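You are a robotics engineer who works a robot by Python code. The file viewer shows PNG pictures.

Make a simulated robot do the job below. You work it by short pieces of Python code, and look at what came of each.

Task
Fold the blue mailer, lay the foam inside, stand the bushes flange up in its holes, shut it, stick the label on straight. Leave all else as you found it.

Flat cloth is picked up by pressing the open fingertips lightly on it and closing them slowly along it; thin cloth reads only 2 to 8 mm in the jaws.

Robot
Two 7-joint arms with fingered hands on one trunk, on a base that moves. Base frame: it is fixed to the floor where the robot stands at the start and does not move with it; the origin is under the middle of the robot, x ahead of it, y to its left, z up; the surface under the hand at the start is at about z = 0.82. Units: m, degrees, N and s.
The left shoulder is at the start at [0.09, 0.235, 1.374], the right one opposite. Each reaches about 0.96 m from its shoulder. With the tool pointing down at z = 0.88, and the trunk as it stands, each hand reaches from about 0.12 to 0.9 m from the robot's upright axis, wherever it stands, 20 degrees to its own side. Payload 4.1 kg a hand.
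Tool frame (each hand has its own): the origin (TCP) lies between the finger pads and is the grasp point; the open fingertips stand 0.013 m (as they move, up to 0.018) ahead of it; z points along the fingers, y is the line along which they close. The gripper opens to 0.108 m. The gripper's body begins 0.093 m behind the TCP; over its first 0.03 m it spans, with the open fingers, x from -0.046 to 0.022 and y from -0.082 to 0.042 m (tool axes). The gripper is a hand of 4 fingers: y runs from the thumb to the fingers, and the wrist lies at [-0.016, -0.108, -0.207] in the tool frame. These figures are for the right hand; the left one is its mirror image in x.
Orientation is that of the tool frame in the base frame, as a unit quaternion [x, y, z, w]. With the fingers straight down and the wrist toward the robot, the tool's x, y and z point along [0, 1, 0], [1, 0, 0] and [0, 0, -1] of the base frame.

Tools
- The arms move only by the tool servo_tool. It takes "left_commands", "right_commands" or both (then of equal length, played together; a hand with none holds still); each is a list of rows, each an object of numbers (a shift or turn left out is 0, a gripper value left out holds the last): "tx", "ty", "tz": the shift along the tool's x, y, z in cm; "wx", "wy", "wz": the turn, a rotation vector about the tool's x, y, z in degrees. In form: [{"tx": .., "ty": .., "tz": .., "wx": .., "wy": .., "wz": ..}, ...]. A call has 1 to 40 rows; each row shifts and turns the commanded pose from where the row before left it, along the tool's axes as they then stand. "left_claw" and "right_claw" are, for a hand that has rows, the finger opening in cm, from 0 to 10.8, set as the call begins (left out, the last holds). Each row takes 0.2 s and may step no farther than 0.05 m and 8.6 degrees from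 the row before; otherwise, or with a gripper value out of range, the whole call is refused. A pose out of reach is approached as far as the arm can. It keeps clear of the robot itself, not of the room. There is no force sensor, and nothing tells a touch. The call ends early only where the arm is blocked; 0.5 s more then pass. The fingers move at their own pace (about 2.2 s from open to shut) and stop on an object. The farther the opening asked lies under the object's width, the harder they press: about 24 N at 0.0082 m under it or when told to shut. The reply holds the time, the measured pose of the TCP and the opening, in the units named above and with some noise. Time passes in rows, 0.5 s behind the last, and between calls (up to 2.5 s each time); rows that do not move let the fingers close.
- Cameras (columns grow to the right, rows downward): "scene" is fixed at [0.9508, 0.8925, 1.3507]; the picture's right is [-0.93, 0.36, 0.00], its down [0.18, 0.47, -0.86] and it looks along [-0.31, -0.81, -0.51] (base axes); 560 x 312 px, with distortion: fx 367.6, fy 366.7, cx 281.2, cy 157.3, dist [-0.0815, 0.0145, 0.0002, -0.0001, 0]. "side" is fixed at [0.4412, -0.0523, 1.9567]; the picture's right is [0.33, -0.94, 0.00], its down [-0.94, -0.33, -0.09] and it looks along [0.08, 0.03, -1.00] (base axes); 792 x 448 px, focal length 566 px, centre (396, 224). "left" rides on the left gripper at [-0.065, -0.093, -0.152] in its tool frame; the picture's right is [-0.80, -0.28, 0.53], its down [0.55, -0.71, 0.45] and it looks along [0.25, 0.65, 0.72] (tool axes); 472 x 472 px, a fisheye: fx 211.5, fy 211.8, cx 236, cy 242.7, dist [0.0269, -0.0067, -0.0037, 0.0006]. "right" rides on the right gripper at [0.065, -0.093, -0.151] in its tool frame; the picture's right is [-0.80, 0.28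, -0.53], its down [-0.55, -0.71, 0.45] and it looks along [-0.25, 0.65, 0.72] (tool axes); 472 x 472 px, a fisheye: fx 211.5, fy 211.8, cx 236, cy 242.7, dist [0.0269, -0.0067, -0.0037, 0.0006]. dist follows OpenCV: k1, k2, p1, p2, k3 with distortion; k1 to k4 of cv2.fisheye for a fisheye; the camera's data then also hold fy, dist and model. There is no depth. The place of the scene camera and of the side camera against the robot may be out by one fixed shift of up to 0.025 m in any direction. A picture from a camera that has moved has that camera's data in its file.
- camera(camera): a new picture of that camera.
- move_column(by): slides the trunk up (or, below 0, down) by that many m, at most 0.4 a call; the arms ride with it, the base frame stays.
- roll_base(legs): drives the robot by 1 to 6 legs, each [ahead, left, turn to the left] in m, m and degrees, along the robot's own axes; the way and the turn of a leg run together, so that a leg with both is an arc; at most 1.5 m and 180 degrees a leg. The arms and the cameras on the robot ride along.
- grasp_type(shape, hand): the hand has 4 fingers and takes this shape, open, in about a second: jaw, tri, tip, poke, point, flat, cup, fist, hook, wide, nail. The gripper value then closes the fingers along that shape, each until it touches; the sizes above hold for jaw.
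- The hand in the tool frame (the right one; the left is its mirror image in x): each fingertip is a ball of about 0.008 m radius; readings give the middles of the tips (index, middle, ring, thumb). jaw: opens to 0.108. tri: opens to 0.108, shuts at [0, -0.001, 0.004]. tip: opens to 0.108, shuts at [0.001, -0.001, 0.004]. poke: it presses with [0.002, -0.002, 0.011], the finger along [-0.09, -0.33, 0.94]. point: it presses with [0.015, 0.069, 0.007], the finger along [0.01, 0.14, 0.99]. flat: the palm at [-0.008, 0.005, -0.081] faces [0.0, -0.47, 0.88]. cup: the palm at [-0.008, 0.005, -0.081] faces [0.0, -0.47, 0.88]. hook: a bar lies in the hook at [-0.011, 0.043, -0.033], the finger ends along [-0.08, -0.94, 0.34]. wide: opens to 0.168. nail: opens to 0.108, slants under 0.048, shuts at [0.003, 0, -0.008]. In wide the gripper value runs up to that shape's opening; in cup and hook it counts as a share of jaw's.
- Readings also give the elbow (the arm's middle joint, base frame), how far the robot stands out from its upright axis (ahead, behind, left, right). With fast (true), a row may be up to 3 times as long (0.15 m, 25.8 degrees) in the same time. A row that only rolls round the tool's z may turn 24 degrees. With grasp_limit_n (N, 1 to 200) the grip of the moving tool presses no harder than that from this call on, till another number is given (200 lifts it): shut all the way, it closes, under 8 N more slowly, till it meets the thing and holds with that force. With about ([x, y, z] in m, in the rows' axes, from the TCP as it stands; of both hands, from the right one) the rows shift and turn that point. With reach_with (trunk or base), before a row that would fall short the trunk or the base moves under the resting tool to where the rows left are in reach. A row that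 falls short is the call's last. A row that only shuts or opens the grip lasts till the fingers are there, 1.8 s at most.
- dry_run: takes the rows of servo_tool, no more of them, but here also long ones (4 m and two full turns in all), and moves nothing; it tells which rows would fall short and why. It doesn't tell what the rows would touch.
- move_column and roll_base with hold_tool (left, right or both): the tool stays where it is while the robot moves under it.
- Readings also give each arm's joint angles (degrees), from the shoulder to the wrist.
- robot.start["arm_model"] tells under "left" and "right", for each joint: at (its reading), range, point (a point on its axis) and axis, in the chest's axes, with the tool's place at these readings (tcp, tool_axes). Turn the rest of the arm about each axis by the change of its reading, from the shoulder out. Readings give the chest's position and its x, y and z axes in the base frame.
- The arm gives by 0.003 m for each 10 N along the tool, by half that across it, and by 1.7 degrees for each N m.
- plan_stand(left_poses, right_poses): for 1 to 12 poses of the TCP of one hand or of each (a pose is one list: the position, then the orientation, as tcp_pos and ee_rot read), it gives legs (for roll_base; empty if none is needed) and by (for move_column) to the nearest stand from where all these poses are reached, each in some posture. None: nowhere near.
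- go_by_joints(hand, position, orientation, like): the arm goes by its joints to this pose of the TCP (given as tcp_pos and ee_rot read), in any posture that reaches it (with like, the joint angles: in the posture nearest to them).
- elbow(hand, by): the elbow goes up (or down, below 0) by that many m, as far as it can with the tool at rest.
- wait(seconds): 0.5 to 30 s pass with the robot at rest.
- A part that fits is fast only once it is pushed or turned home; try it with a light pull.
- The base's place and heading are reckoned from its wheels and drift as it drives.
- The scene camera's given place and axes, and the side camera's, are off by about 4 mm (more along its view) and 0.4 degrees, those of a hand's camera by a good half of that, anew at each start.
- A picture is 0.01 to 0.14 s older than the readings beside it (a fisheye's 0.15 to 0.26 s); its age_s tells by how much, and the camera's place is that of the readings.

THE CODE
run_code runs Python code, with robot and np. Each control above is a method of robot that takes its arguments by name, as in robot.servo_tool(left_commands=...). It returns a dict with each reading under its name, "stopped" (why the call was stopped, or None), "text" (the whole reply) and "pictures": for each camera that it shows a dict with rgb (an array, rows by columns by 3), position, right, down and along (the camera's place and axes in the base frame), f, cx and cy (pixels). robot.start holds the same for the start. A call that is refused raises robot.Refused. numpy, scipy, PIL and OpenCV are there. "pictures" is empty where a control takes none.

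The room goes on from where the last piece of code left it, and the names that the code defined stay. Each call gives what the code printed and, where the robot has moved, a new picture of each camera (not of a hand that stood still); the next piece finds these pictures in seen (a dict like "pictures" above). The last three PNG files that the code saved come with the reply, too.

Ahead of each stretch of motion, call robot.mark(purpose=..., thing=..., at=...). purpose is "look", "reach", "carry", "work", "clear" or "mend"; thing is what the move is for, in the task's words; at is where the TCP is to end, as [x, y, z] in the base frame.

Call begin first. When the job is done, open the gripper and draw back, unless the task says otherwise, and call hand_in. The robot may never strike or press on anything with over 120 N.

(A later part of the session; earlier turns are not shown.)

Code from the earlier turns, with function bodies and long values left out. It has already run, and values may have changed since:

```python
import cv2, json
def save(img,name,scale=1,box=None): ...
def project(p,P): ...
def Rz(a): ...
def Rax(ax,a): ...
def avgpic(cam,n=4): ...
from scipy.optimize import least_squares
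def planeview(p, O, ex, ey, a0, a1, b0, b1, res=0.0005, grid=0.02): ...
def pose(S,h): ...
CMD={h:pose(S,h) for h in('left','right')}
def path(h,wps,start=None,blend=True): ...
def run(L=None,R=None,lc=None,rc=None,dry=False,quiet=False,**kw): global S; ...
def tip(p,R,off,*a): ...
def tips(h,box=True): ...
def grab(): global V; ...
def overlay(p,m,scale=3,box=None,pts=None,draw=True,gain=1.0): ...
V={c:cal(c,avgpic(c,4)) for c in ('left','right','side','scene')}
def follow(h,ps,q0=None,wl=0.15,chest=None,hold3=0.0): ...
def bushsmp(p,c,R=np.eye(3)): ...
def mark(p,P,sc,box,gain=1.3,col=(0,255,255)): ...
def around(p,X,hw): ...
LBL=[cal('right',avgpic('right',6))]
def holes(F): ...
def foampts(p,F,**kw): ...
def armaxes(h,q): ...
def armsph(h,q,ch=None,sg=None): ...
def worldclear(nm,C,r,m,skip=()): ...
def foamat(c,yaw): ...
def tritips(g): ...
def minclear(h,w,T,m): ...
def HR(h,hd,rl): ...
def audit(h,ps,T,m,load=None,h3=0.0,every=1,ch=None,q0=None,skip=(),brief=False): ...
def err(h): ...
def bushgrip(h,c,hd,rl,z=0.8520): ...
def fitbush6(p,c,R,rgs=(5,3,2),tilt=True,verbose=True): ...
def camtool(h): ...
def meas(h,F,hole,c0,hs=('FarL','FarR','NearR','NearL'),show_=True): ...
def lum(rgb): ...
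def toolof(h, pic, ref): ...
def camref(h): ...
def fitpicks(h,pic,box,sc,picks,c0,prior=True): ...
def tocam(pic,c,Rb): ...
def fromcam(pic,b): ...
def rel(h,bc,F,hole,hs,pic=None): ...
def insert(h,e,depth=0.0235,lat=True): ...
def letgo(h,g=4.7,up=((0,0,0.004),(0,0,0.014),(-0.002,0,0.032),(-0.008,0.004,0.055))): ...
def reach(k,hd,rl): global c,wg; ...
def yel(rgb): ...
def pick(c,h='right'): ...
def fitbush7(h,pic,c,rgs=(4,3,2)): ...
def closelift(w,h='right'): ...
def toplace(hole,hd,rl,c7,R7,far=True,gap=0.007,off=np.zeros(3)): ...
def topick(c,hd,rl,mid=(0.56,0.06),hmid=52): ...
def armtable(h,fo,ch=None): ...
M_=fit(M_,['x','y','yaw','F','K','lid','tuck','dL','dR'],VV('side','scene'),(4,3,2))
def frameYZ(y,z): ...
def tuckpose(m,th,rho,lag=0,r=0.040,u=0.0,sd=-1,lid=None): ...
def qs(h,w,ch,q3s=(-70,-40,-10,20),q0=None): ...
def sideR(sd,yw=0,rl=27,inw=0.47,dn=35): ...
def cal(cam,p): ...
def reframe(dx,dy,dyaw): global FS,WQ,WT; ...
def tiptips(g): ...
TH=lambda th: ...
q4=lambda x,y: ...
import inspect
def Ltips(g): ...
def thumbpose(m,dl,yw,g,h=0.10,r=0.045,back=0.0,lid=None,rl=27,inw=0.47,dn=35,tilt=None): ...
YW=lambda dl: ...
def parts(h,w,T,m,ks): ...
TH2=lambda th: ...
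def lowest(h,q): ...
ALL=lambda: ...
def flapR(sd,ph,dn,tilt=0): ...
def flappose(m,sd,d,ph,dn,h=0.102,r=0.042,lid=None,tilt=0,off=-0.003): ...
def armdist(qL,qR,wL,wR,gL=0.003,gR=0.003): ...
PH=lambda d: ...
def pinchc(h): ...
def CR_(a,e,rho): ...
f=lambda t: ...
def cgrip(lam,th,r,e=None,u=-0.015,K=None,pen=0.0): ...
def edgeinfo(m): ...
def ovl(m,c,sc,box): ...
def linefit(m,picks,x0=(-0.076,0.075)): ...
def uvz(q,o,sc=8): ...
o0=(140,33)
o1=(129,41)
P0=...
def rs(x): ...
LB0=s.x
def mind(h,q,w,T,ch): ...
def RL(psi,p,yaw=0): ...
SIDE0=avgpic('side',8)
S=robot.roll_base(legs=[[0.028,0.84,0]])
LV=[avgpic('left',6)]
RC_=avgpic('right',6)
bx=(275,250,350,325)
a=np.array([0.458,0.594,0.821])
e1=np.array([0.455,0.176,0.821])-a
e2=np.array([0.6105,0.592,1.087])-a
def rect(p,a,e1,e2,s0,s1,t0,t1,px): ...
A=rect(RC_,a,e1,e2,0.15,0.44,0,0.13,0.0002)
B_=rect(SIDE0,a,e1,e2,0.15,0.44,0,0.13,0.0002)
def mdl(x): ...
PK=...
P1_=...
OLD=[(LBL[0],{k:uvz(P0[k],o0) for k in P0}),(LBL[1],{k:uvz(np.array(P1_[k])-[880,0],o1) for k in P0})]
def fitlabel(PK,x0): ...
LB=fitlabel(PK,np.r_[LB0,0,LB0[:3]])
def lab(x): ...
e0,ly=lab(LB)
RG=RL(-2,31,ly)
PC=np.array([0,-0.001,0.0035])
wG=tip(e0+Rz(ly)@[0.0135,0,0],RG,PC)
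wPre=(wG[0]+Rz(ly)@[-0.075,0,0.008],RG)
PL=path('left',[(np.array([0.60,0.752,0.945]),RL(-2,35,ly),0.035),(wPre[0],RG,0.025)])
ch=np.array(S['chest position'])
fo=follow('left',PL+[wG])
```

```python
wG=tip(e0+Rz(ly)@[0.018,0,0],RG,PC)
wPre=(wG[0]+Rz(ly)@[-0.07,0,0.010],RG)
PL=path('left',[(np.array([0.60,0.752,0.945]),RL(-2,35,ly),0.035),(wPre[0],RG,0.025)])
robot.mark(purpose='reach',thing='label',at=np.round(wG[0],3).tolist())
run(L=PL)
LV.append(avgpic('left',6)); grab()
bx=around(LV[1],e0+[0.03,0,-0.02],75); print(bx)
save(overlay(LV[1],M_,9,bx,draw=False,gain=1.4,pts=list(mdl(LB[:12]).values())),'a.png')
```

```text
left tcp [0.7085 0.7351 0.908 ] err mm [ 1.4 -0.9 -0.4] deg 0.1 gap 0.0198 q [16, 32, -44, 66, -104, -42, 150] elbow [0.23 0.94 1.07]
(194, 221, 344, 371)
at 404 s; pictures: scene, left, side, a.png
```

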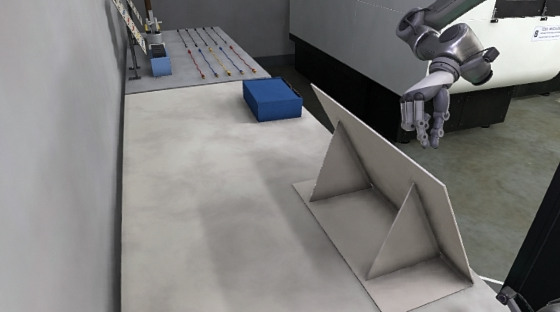

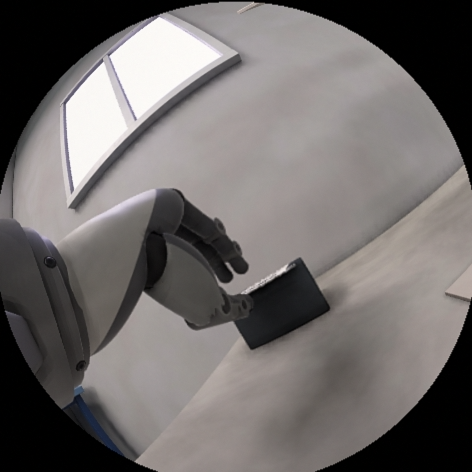

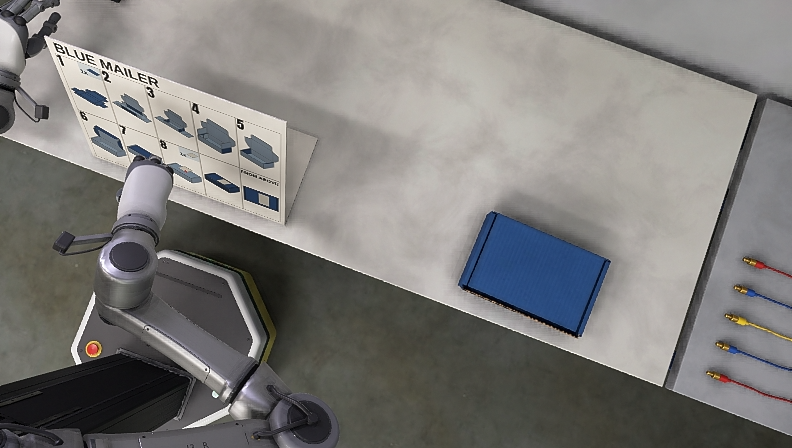

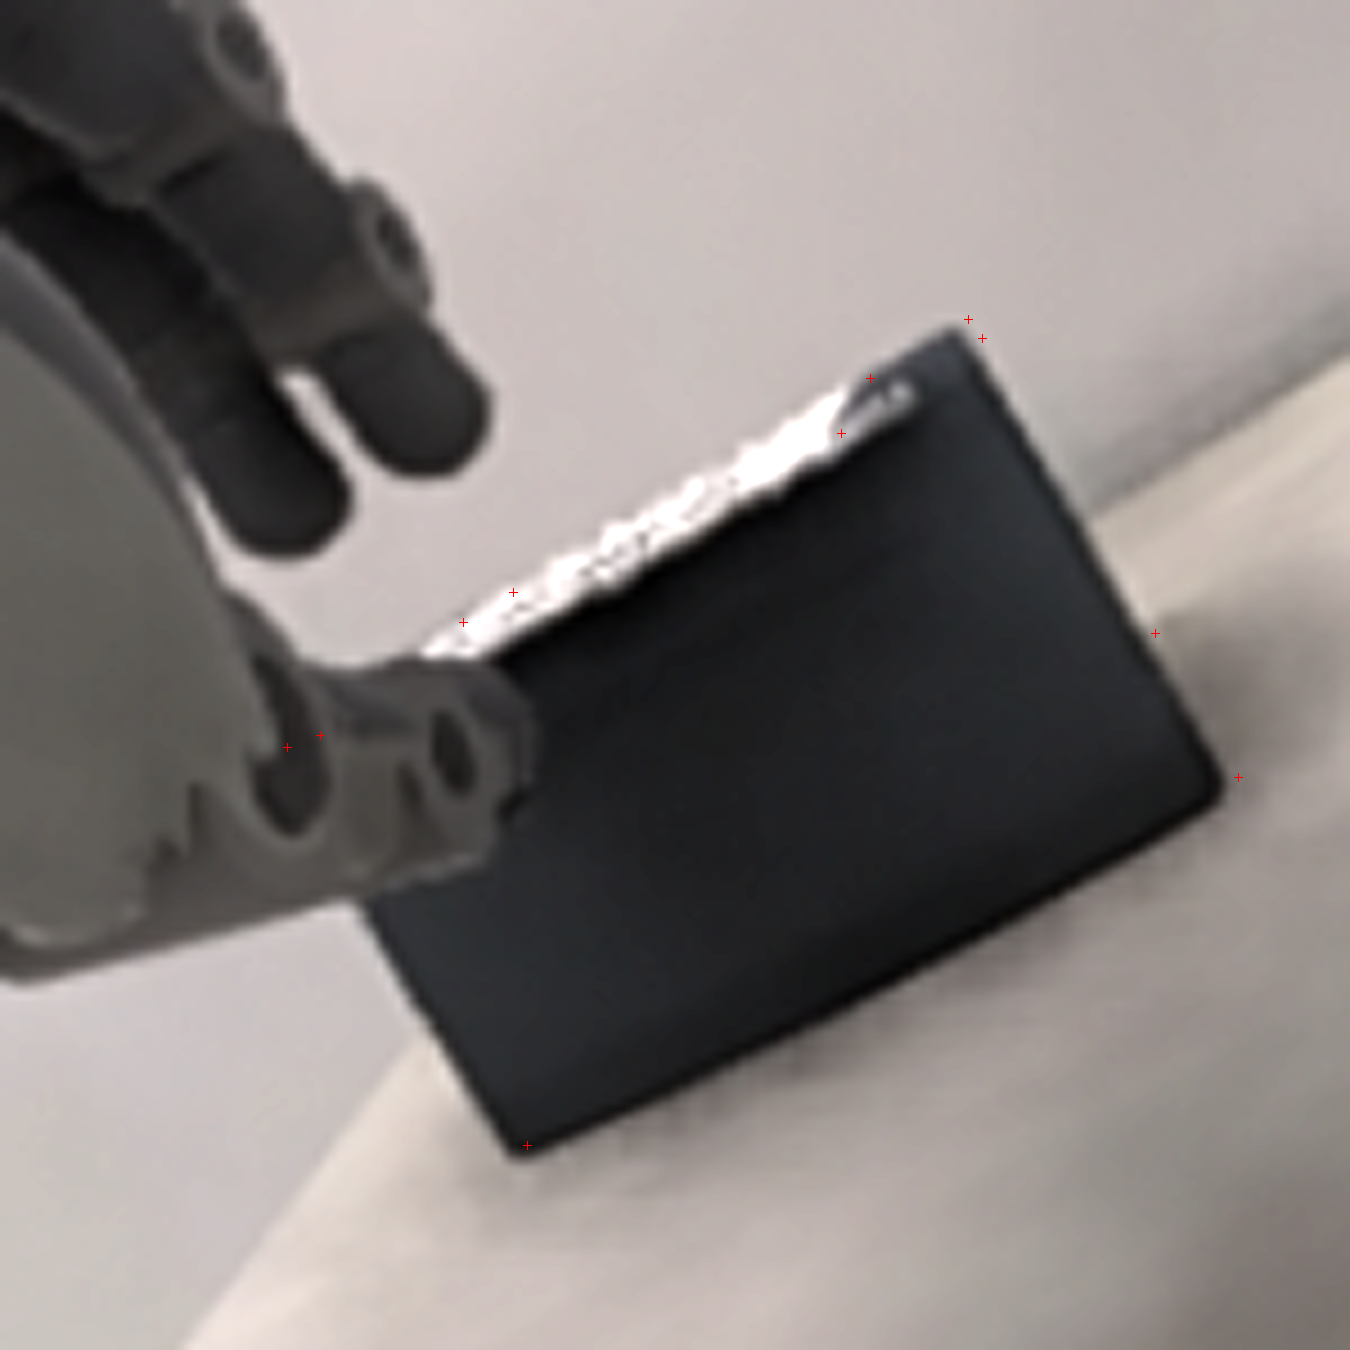

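```python
PK.append((LV[1],{k:uvz(v,(194,221),9) for k,v in {'bf':(1228,797),'bfl':(518,1165),'tf':(968,345),'tb':(957,325),'Lfr':(830,447),'Lbr':(853,385)}.items()}))
LB=fitlabel(PK,LB)
e0,ly=lab(LB); print(e0,ly)
save(overlay(LV[1],M_,9,bx,draw=False,gain=1.0,pts=list(mdl(LB[:12]).values())+list(tips('left',False))),'a.png')
print(tips('left',False),LV[1]['position'],pose(S,'left')[0]+pose(S,'left')[1]@np.array([-0.065,-0.093,-0.152]))
```

```text
[0.7891, 0.6741, -2.2412, 0.1094, 0.1178, 0.0733, -0.0322, 0.0833, 0.0002, 0.0766, 0.0, 0.0012, 0.7761, 0.6857, -0.5139] 1.1
{'Lfr': [0.7577, 0.6961, 0.8956], 'Lfl': [0.7607, 0.7726, 0.8956], 'Lbr': [0.8731, 0.6916, 0.8966], 'Lbl': [0.8761, 0.7681, 0.8966], 'tf': [0.7891, 0.6741, 0.8956]}
[0.75920694 0.73434625 0.89560227] -2.241187691119464
[[0.7206 0.7249 0.9201]
 [0.722  0.7433 0.9214]
 [0.6552 0.7659 0.9327]
 [0.702  0.7365 0.8906]] [0.5247 0.6841 0.9067] [0.52614336 0.68291221 0.90729918]
at 404 s; pictures: a.png
```

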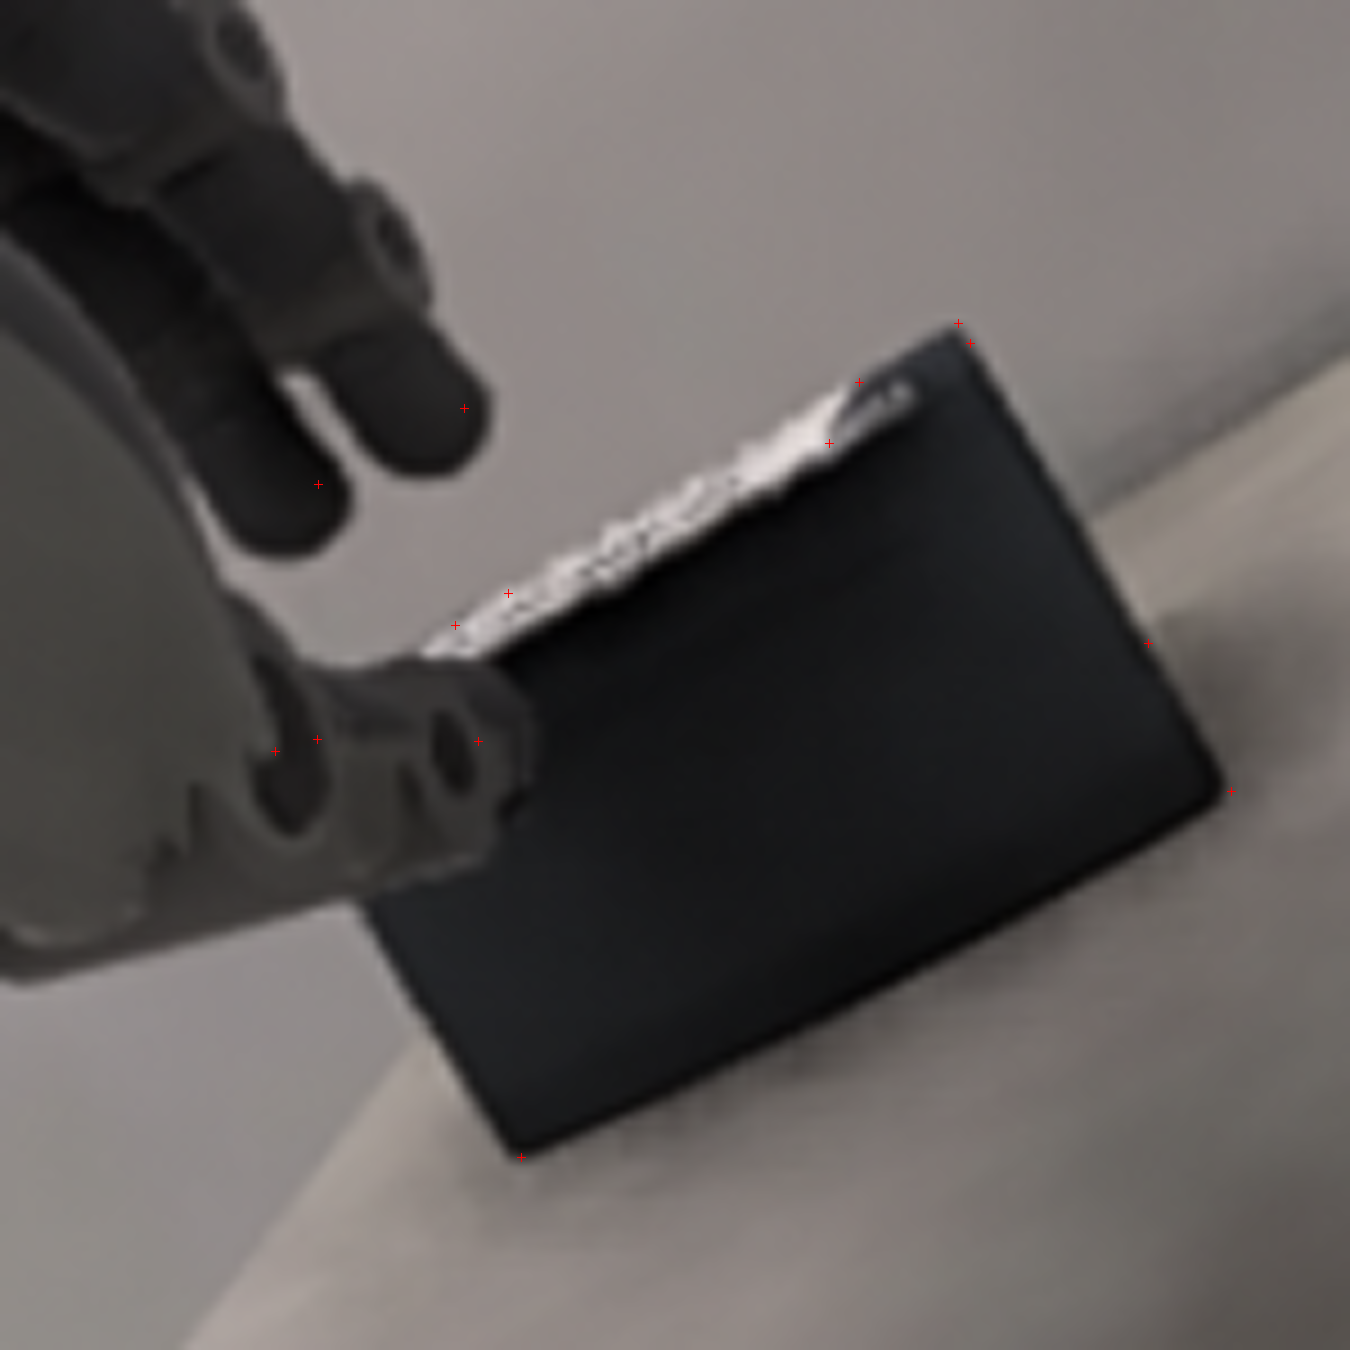

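```python
RG=RL(-1,31,ly)
wG=tip(e0+Rz(ly)@[0.019,0,-0.0005],RG,PC); print(wG[0])
PL=path('left',[(wG[0]+Rz(ly)@[-0.04,0,0],RG,0.016),(wG[0],RG,0.014)])
robot.mark(purpose='reach',thing='label',at=np.round(wG[0],3).tolist())
run(L=PL)
LV.append(avgpic('left',4)); grab()
bx=around(LV[-1],e0+[0.02,0,-0.01],85); print(bx)
save(overlay(LV[-1],M_,9,bx,draw=False,gain=1.6,pts=list(mdl(LB[:12]).values())),'a.png'); print(tips('left',False))
save(overlay(V['side'],M_,6,(0,0,160,140),draw=False),'b.png')
```

```text
[0.7757121  0.73376144 0.89776179]
left tcp [0.7745 0.735  0.8985] err mm [-1.2  1.2  0.7] deg 0.2 gap 0.0198 q [26, 27, -47, 49, -107, -43, 158] elbow [0.29 0.9  1.08]
(163, 212, 333, 382)
[[0.7868 0.725  0.9105]
 [0.7878 0.7434 0.9119]
 [0.7206 0.7646 0.9234]
 [0.768  0.7363 0.8811]]
at 406 s; pictures: scene, left, side, a.png, b.png
```

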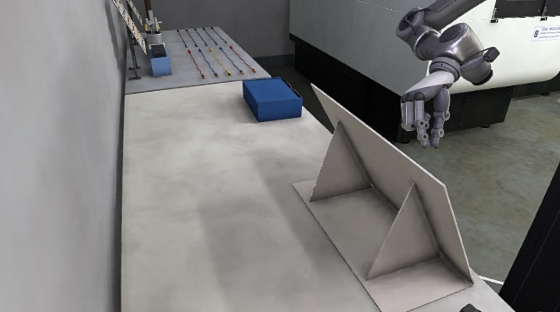

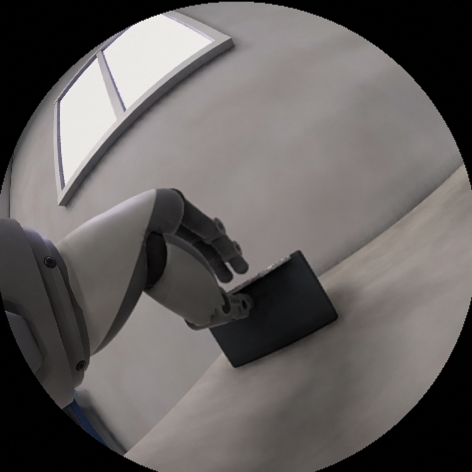

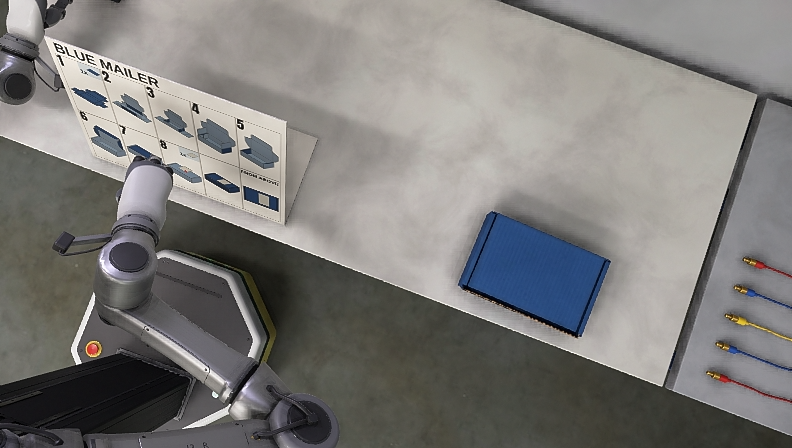

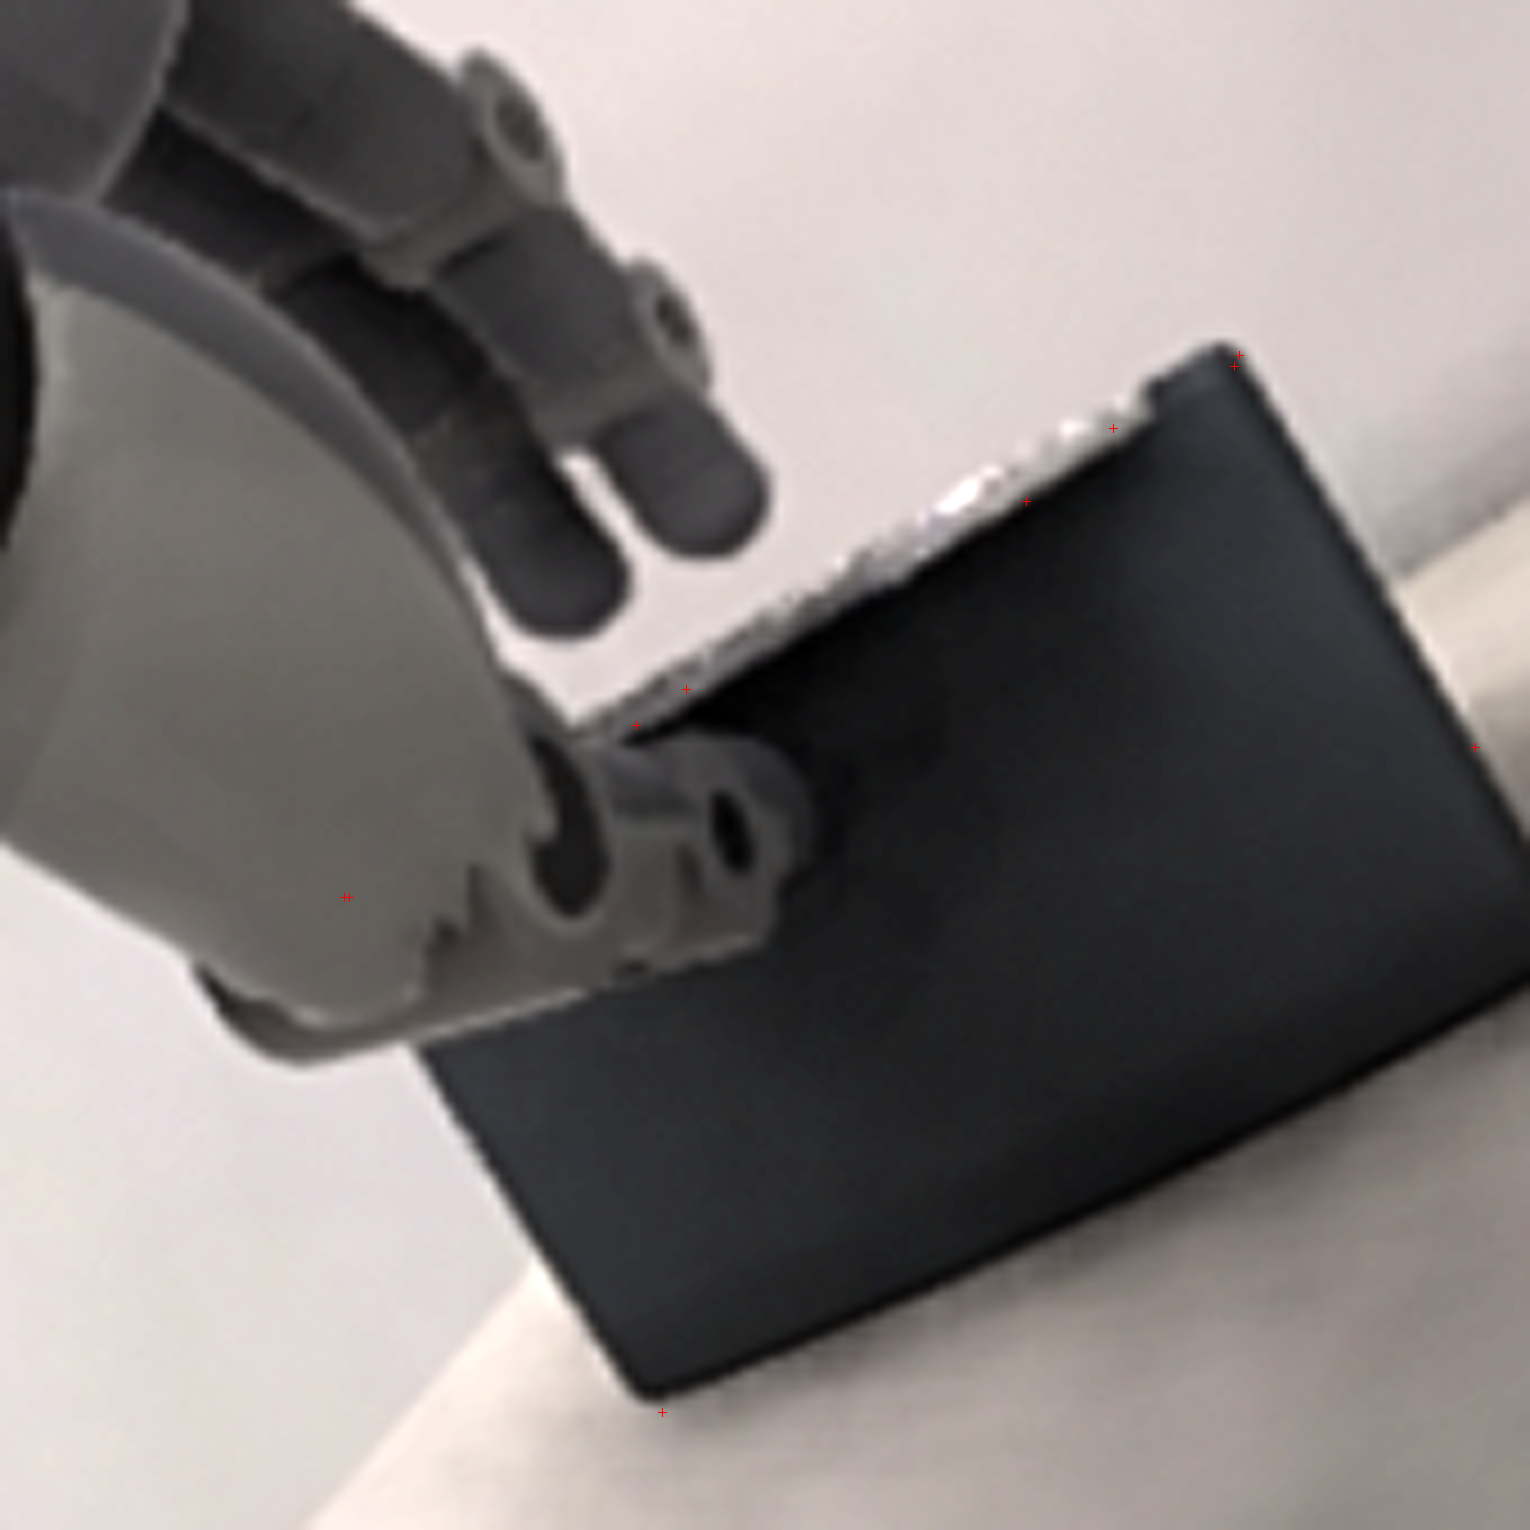

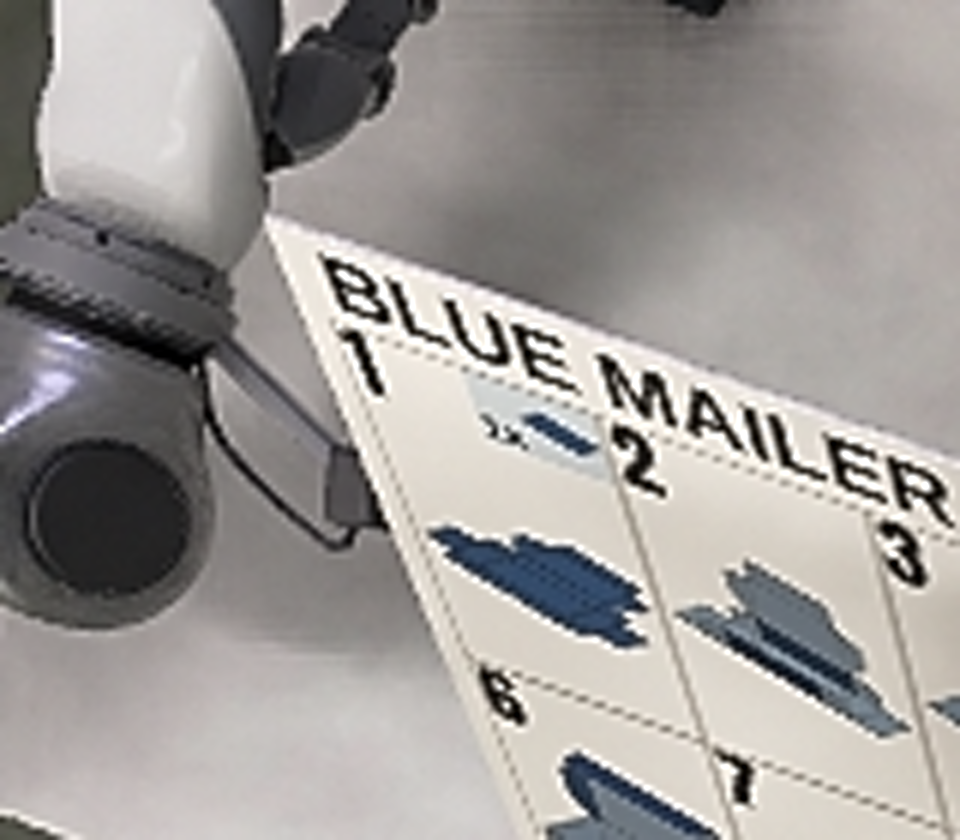

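```python
robot.mark(purpose='work',thing='label',at=np.round(wG[0]+[0.005,0,0.034],3).tolist())
run(L=[(CMD['left'][0]+[0.001,0,0.002],RG)]*4,lc=0,grasp_limit_n=12)
print(S['left_fingertips'],tips('left',False))
LV.append(cal('left',robot.camera(camera='left')['pictures']['left']))
p0=CMD['left'][0]; Lf=0.097
PL=[(p0+Rz(ly)@[Lf*(1-np.cos(np.arcsin(h/Lf))),0,h],RG) for h in (0.003,0.008,0.014,0.020,0.026,0.032)]
run(L=PL)
LV.append(avgpic('left',4)); print(S['left_fingertips'],tips('left',False))
save(np.hstack([overlay(p,M_,5,(163,212,353,402),draw=False,gain=1.8,pts=list(mdl(LB[:12]).values())) for p in LV[-2:]]),'a.png')
```

```text
left tcp [0.7754 0.7353 0.8999] err mm [-1.3  1.5  0.1] deg 0.2 gap 0.0001 q [26, 27, -46, 50, -106, -43, 158] elbow [0.29 0.9  1.09]
[[-0.0096, 0.005, 0.0049], [0.0098, 0.0049, 0.003], [0.0271, -0.0068, -0.062], [-0.0012, -0.009, 0.0028]] [[0.7817 0.7254 0.9018]
 [0.781  0.7449 0.9025]
 [0.7202 0.7655 0.9256]
 [0.7731 0.7341 0.8907]]
left tcp [0.7805 0.7347 0.9305] err mm [-1.6  1.2 -1.3] deg 0.1 gap 0.0001 q [25, 29, -44, 57, -103, -39, 151] elbow [0.28 0.91 1.09]
[[-0.0088, 0.0039, 0.0044], [0.0089, 0.0059, 0.0042], [0.0276, -0.0034, -0.0712], [-0.0003, -0.0071, 0.0032]] [[0.7858 0.7256 0.9317]
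 [0.7876 0.7433 0.9333]
 [0.7193 0.766  0.9639]
 [0.7796 0.7344 0.9228]]
at 410 s; pictures: scene, left, side, a.png
```

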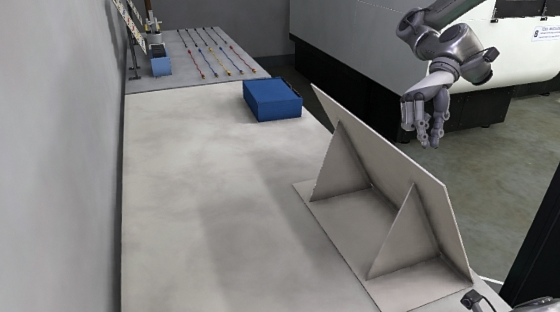

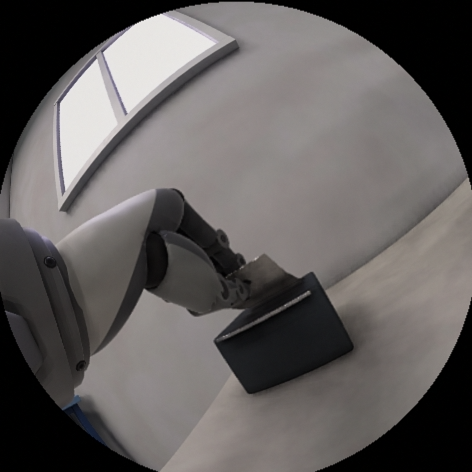

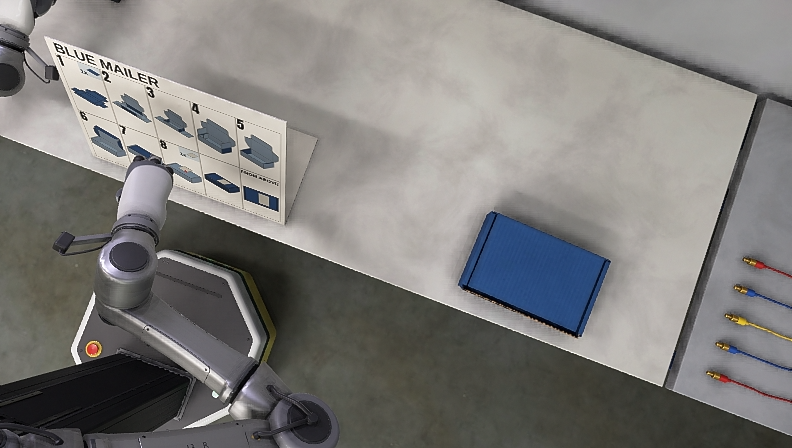

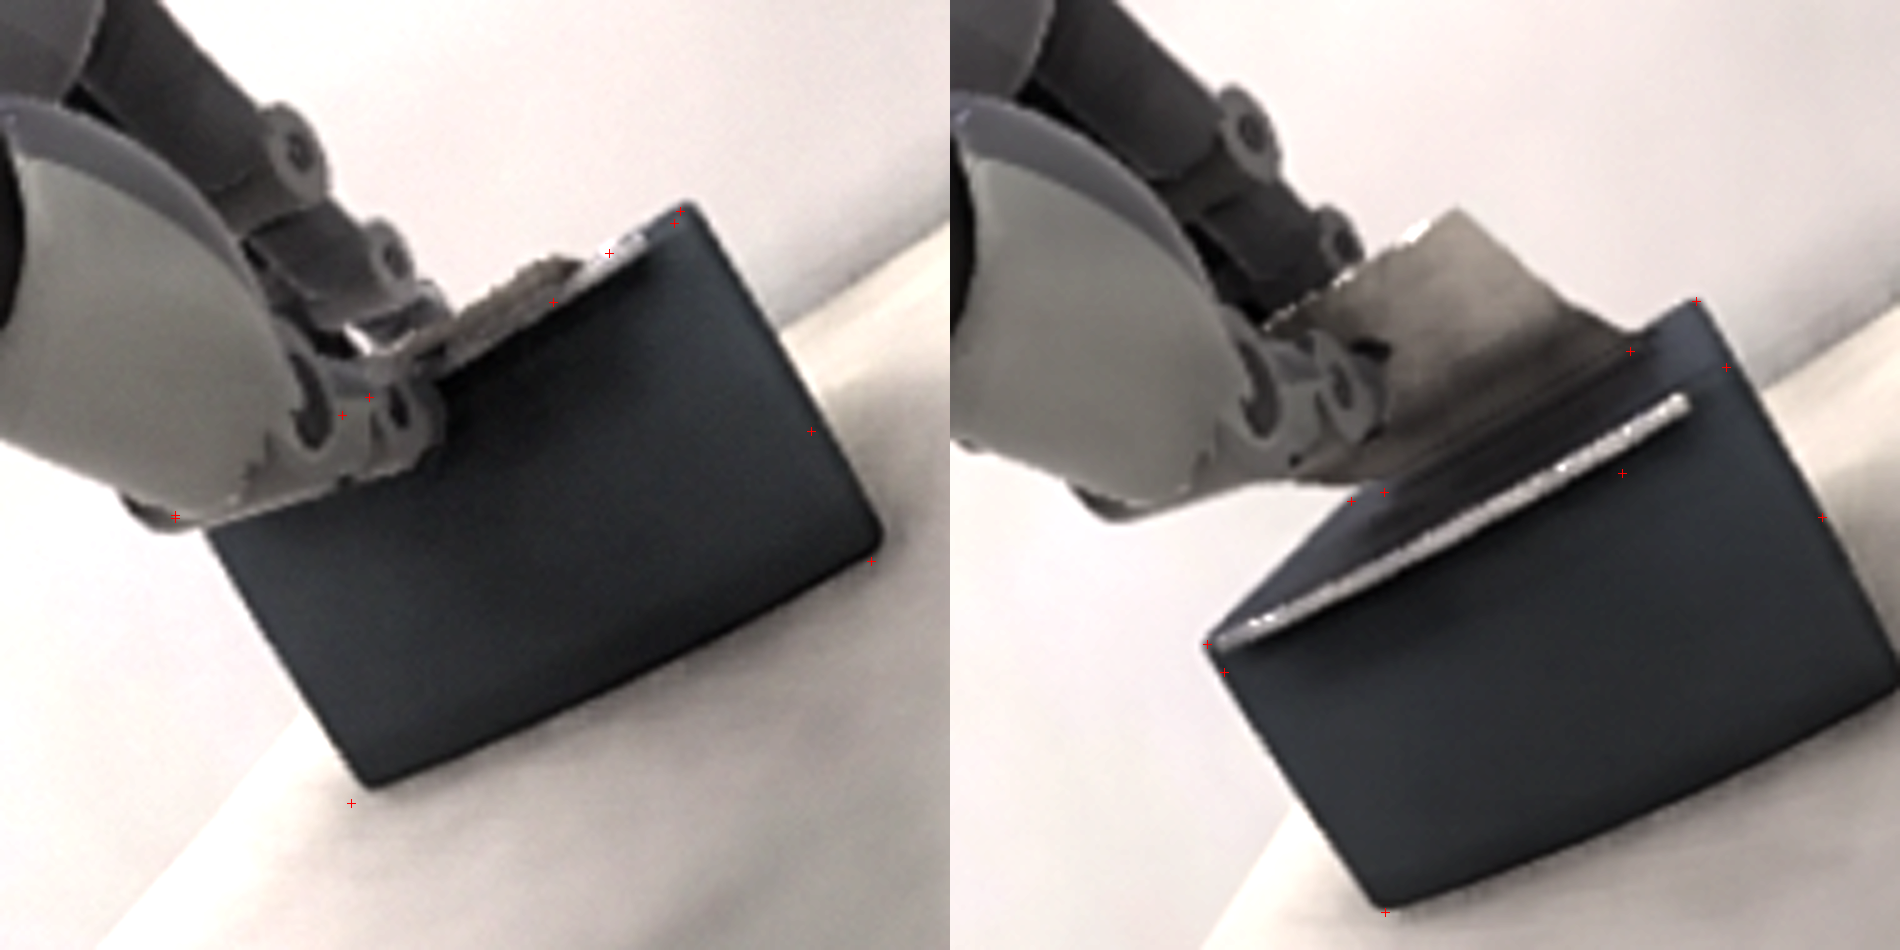

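```python
PL=[(p0+Rz(ly)@[f_,0,h],RG) for f_,h in ((0.008,0.041),(0.011,0.051),(0.013,0.062),(0.012,0.074),(0.008,0.087),(0.0,0.10))]
robot.mark(purpose='work',thing='label',at=np.round(PL[-1][0],3).tolist())
run(L=PL)
LV.append(avgpic('left',4)); print(S['left_fingertips'],tips('left',False)); grab()
save(overlay(LV[-1],M_,7,(163,222,403,462),draw=False,gain=1.6,pts=list(mdl(LB[:12]).values())),'a.png')
```

```text
left tcp [0.776  0.7346 1.0009] err mm [-0.7  0.8  1.1] deg 0.2 gap 0.0001 q [21, 31, -37, 71, -92, -32, 134] elbow [0.26 0.93 1.09]
[[-0.0088, 0.0039, 0.0044], [0.0089, 0.0059, 0.0042], [0.0276, -0.0034, -0.0712], [-0.0003, -0.0071, 0.0032]] [[0.7813 0.7255 1.002 ]
 [0.7831 0.7432 1.0037]
 [0.7148 0.7657 1.0345]
 [0.7751 0.7343 0.9932]]
at 411 s; pictures: scene, left, side, a.png
```

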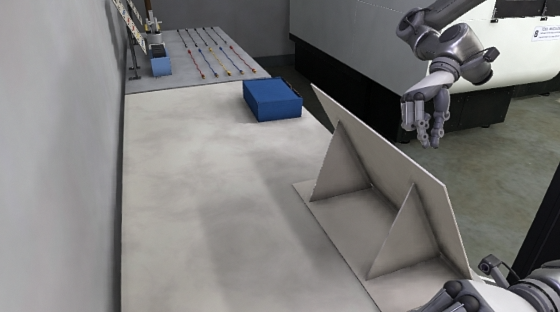

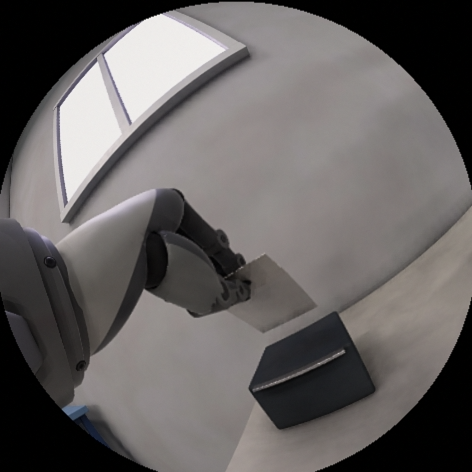

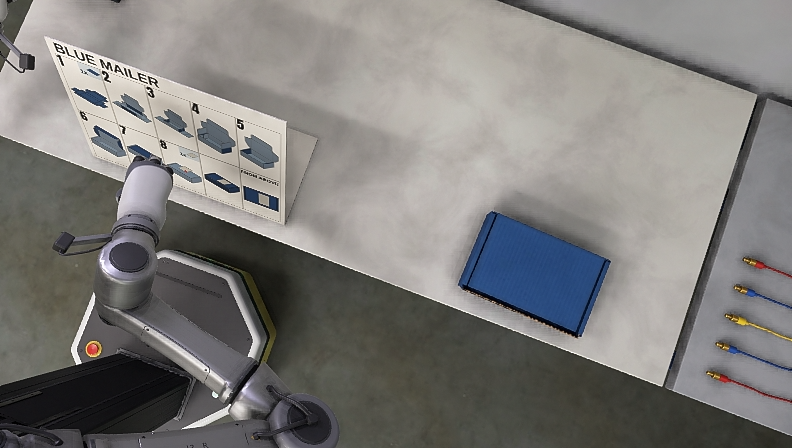

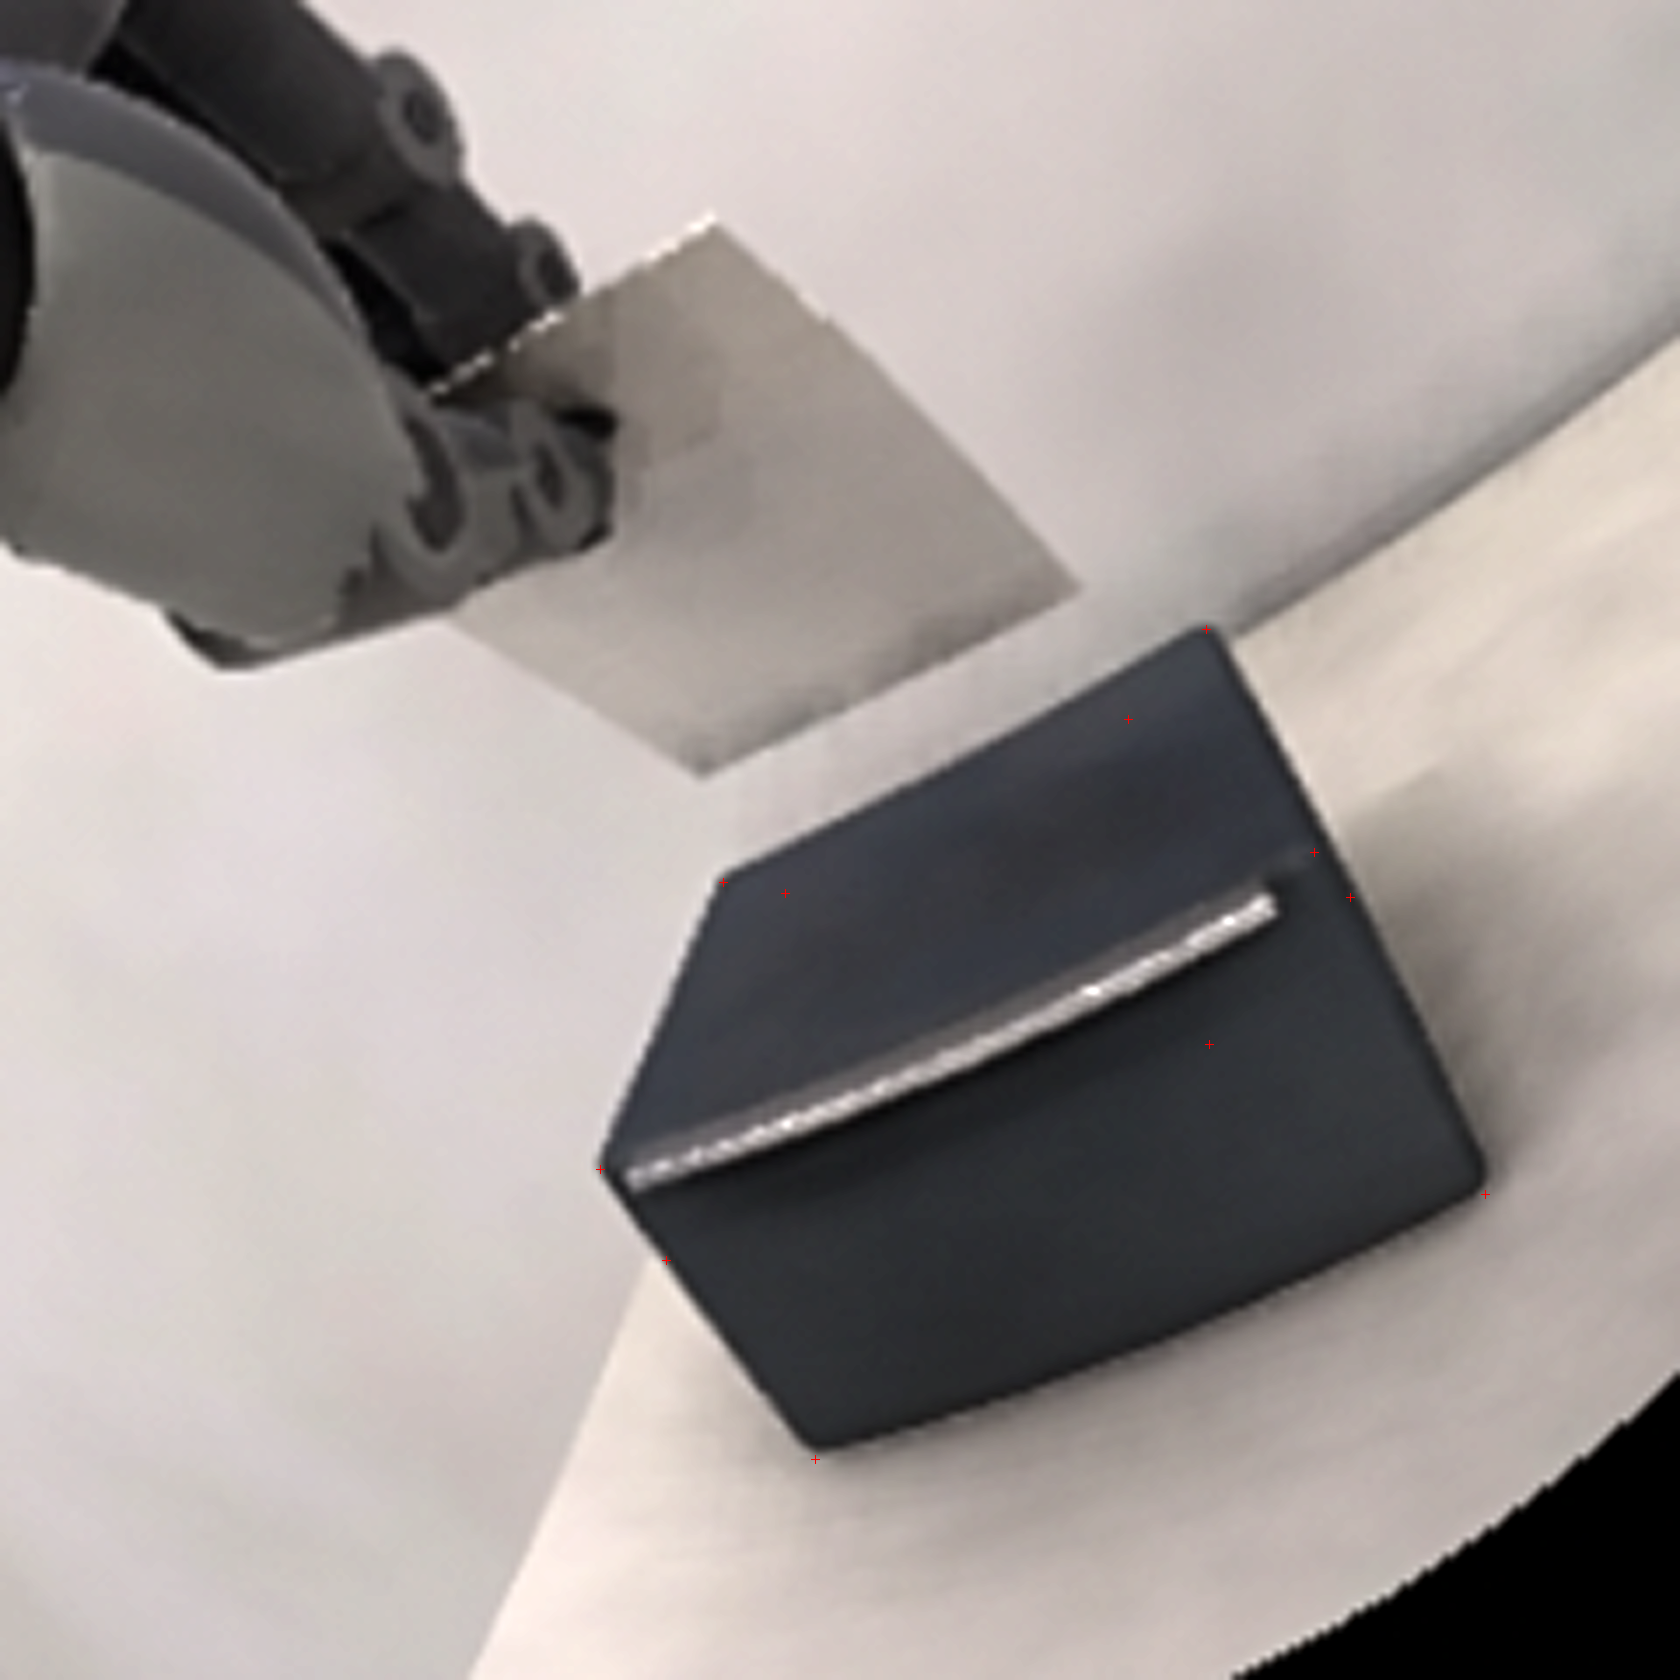

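```python
LLEN,LWID=0.115,0.0762
def labpts(x,s,t):
    """x: near-edge centre (3), yaw, roll, pitch0, bend; s along (0..LLEN), t across (+left)"""
    ss=np.linspace(0,LLEN,47); a=np.radians(x[5]+x[6]*(1-(1-np.clip((ss-0.02)/(LLEN-0.02),0,1))**3)); X=np.r_[0,np.cumsum(np.cos((a[1:]+a[:-1])/2))]*ss[1]; Z=-np.r_[0,np.cumsum(np.sin((a[1:]+a[:-1])/2))]*ss[1]
    P=np.c_[np.interp(s,ss,X),np.array(t,float)+0*np.array(s),np.interp(s,ss,Z)]
    return x[:3]+P@(Rz(x[3])@Rax([1,0,0],x[4])).T
def outline(x,n=40):
    s=np.linspace(0,LLEN,n); t=np.linspace(-LWID/2,LWID/2,n); o=np.ones(n)
    return {'n':labpts(x,0*o,t),'f':labpts(x,LLEN*o,t),'r':labpts(x,s,-LWID/2*o),'l':labpts(x,s,LWID/2*o)}
def segd(uv,Q):
    A,Bq=Q[:-1],Q[1:]; d=Bq-A; t=np.clip(((uv-A)*d).sum(1)/(d*d).sum(1),0,1); e=uv-A-t[:,None]*d; i=(e*e).sum(1).argmin(); return (d[i,0]*e[i,1]-d[i,1]*e[i,0])/np.linalg.norm(d[i])
def fitheld(views,x0,pc=None):
    def rs(x):
        O=outline(x); o=[]
        for p,pk in views:
            for k,uv in pk:
                if len(k)==2: o+=list(project(p,O[k[0]][[0 if k[1]=='r' else -1]])[0]-uv)
                else: o.append(segd(uv,project(p,O[k])))
        if pc is not None:
            R=Rz(x[3])@Rax([1,0,0],x[4])@Rax([0,1,0],x[5]); o.append((R.T@(pc-x[:3]))[2]*700)
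        return np.array(o)
    s=least_squares(rs,x0,x_scale=[1e-3]*3+[1]*4); print(np.round(s.x,4).tolist(),np.round(np.abs(s.fun).max(),2)); return s.x
pk=[(k,uvz(v,(163,222),7)) for k,v in (('nr',(718,222)),('fr',(1083,587)),('fl',(703,778)),('n',(540,322)),('n',(440,385)),('r',(830,322)),('r',(950,440)),('l',(450,622)),('l',(580,700)))]
pc=pinchc('left'); XH=fitheld([(LV[-1],pk)],np.r_[pc+[-0.016,0,0.009],ly,0,33,10],pc)
O=outline(XH); print('pinch',np.round(pc,4),'far',np.round(O['f'][[0,-1]],4),'near',np.round(O['n'][[0,-1]],4))
save(mark(LV[-1],np.vstack(list(O.values())),9,(200,235,340,350),gain=1.6,col=(255,0,0)),'a.png')
pL,RLm=pose(S,'left'); LT=(np.vstack(list(O.values()))-pL)@RLm
```

```text
[0.7591, 0.7337, 1.0124, -8.289, 0.9806, 36.0429, 11.3036] 0.59
pinch [0.7787 0.7343 0.998 ] far [[0.8368 0.6852 0.9335]
 [0.8477 0.7606 0.9348]] near [[0.7536 0.696  1.0117]
 [0.7646 0.7714 1.013 ]]
at 411 s; pictures: a.png
```

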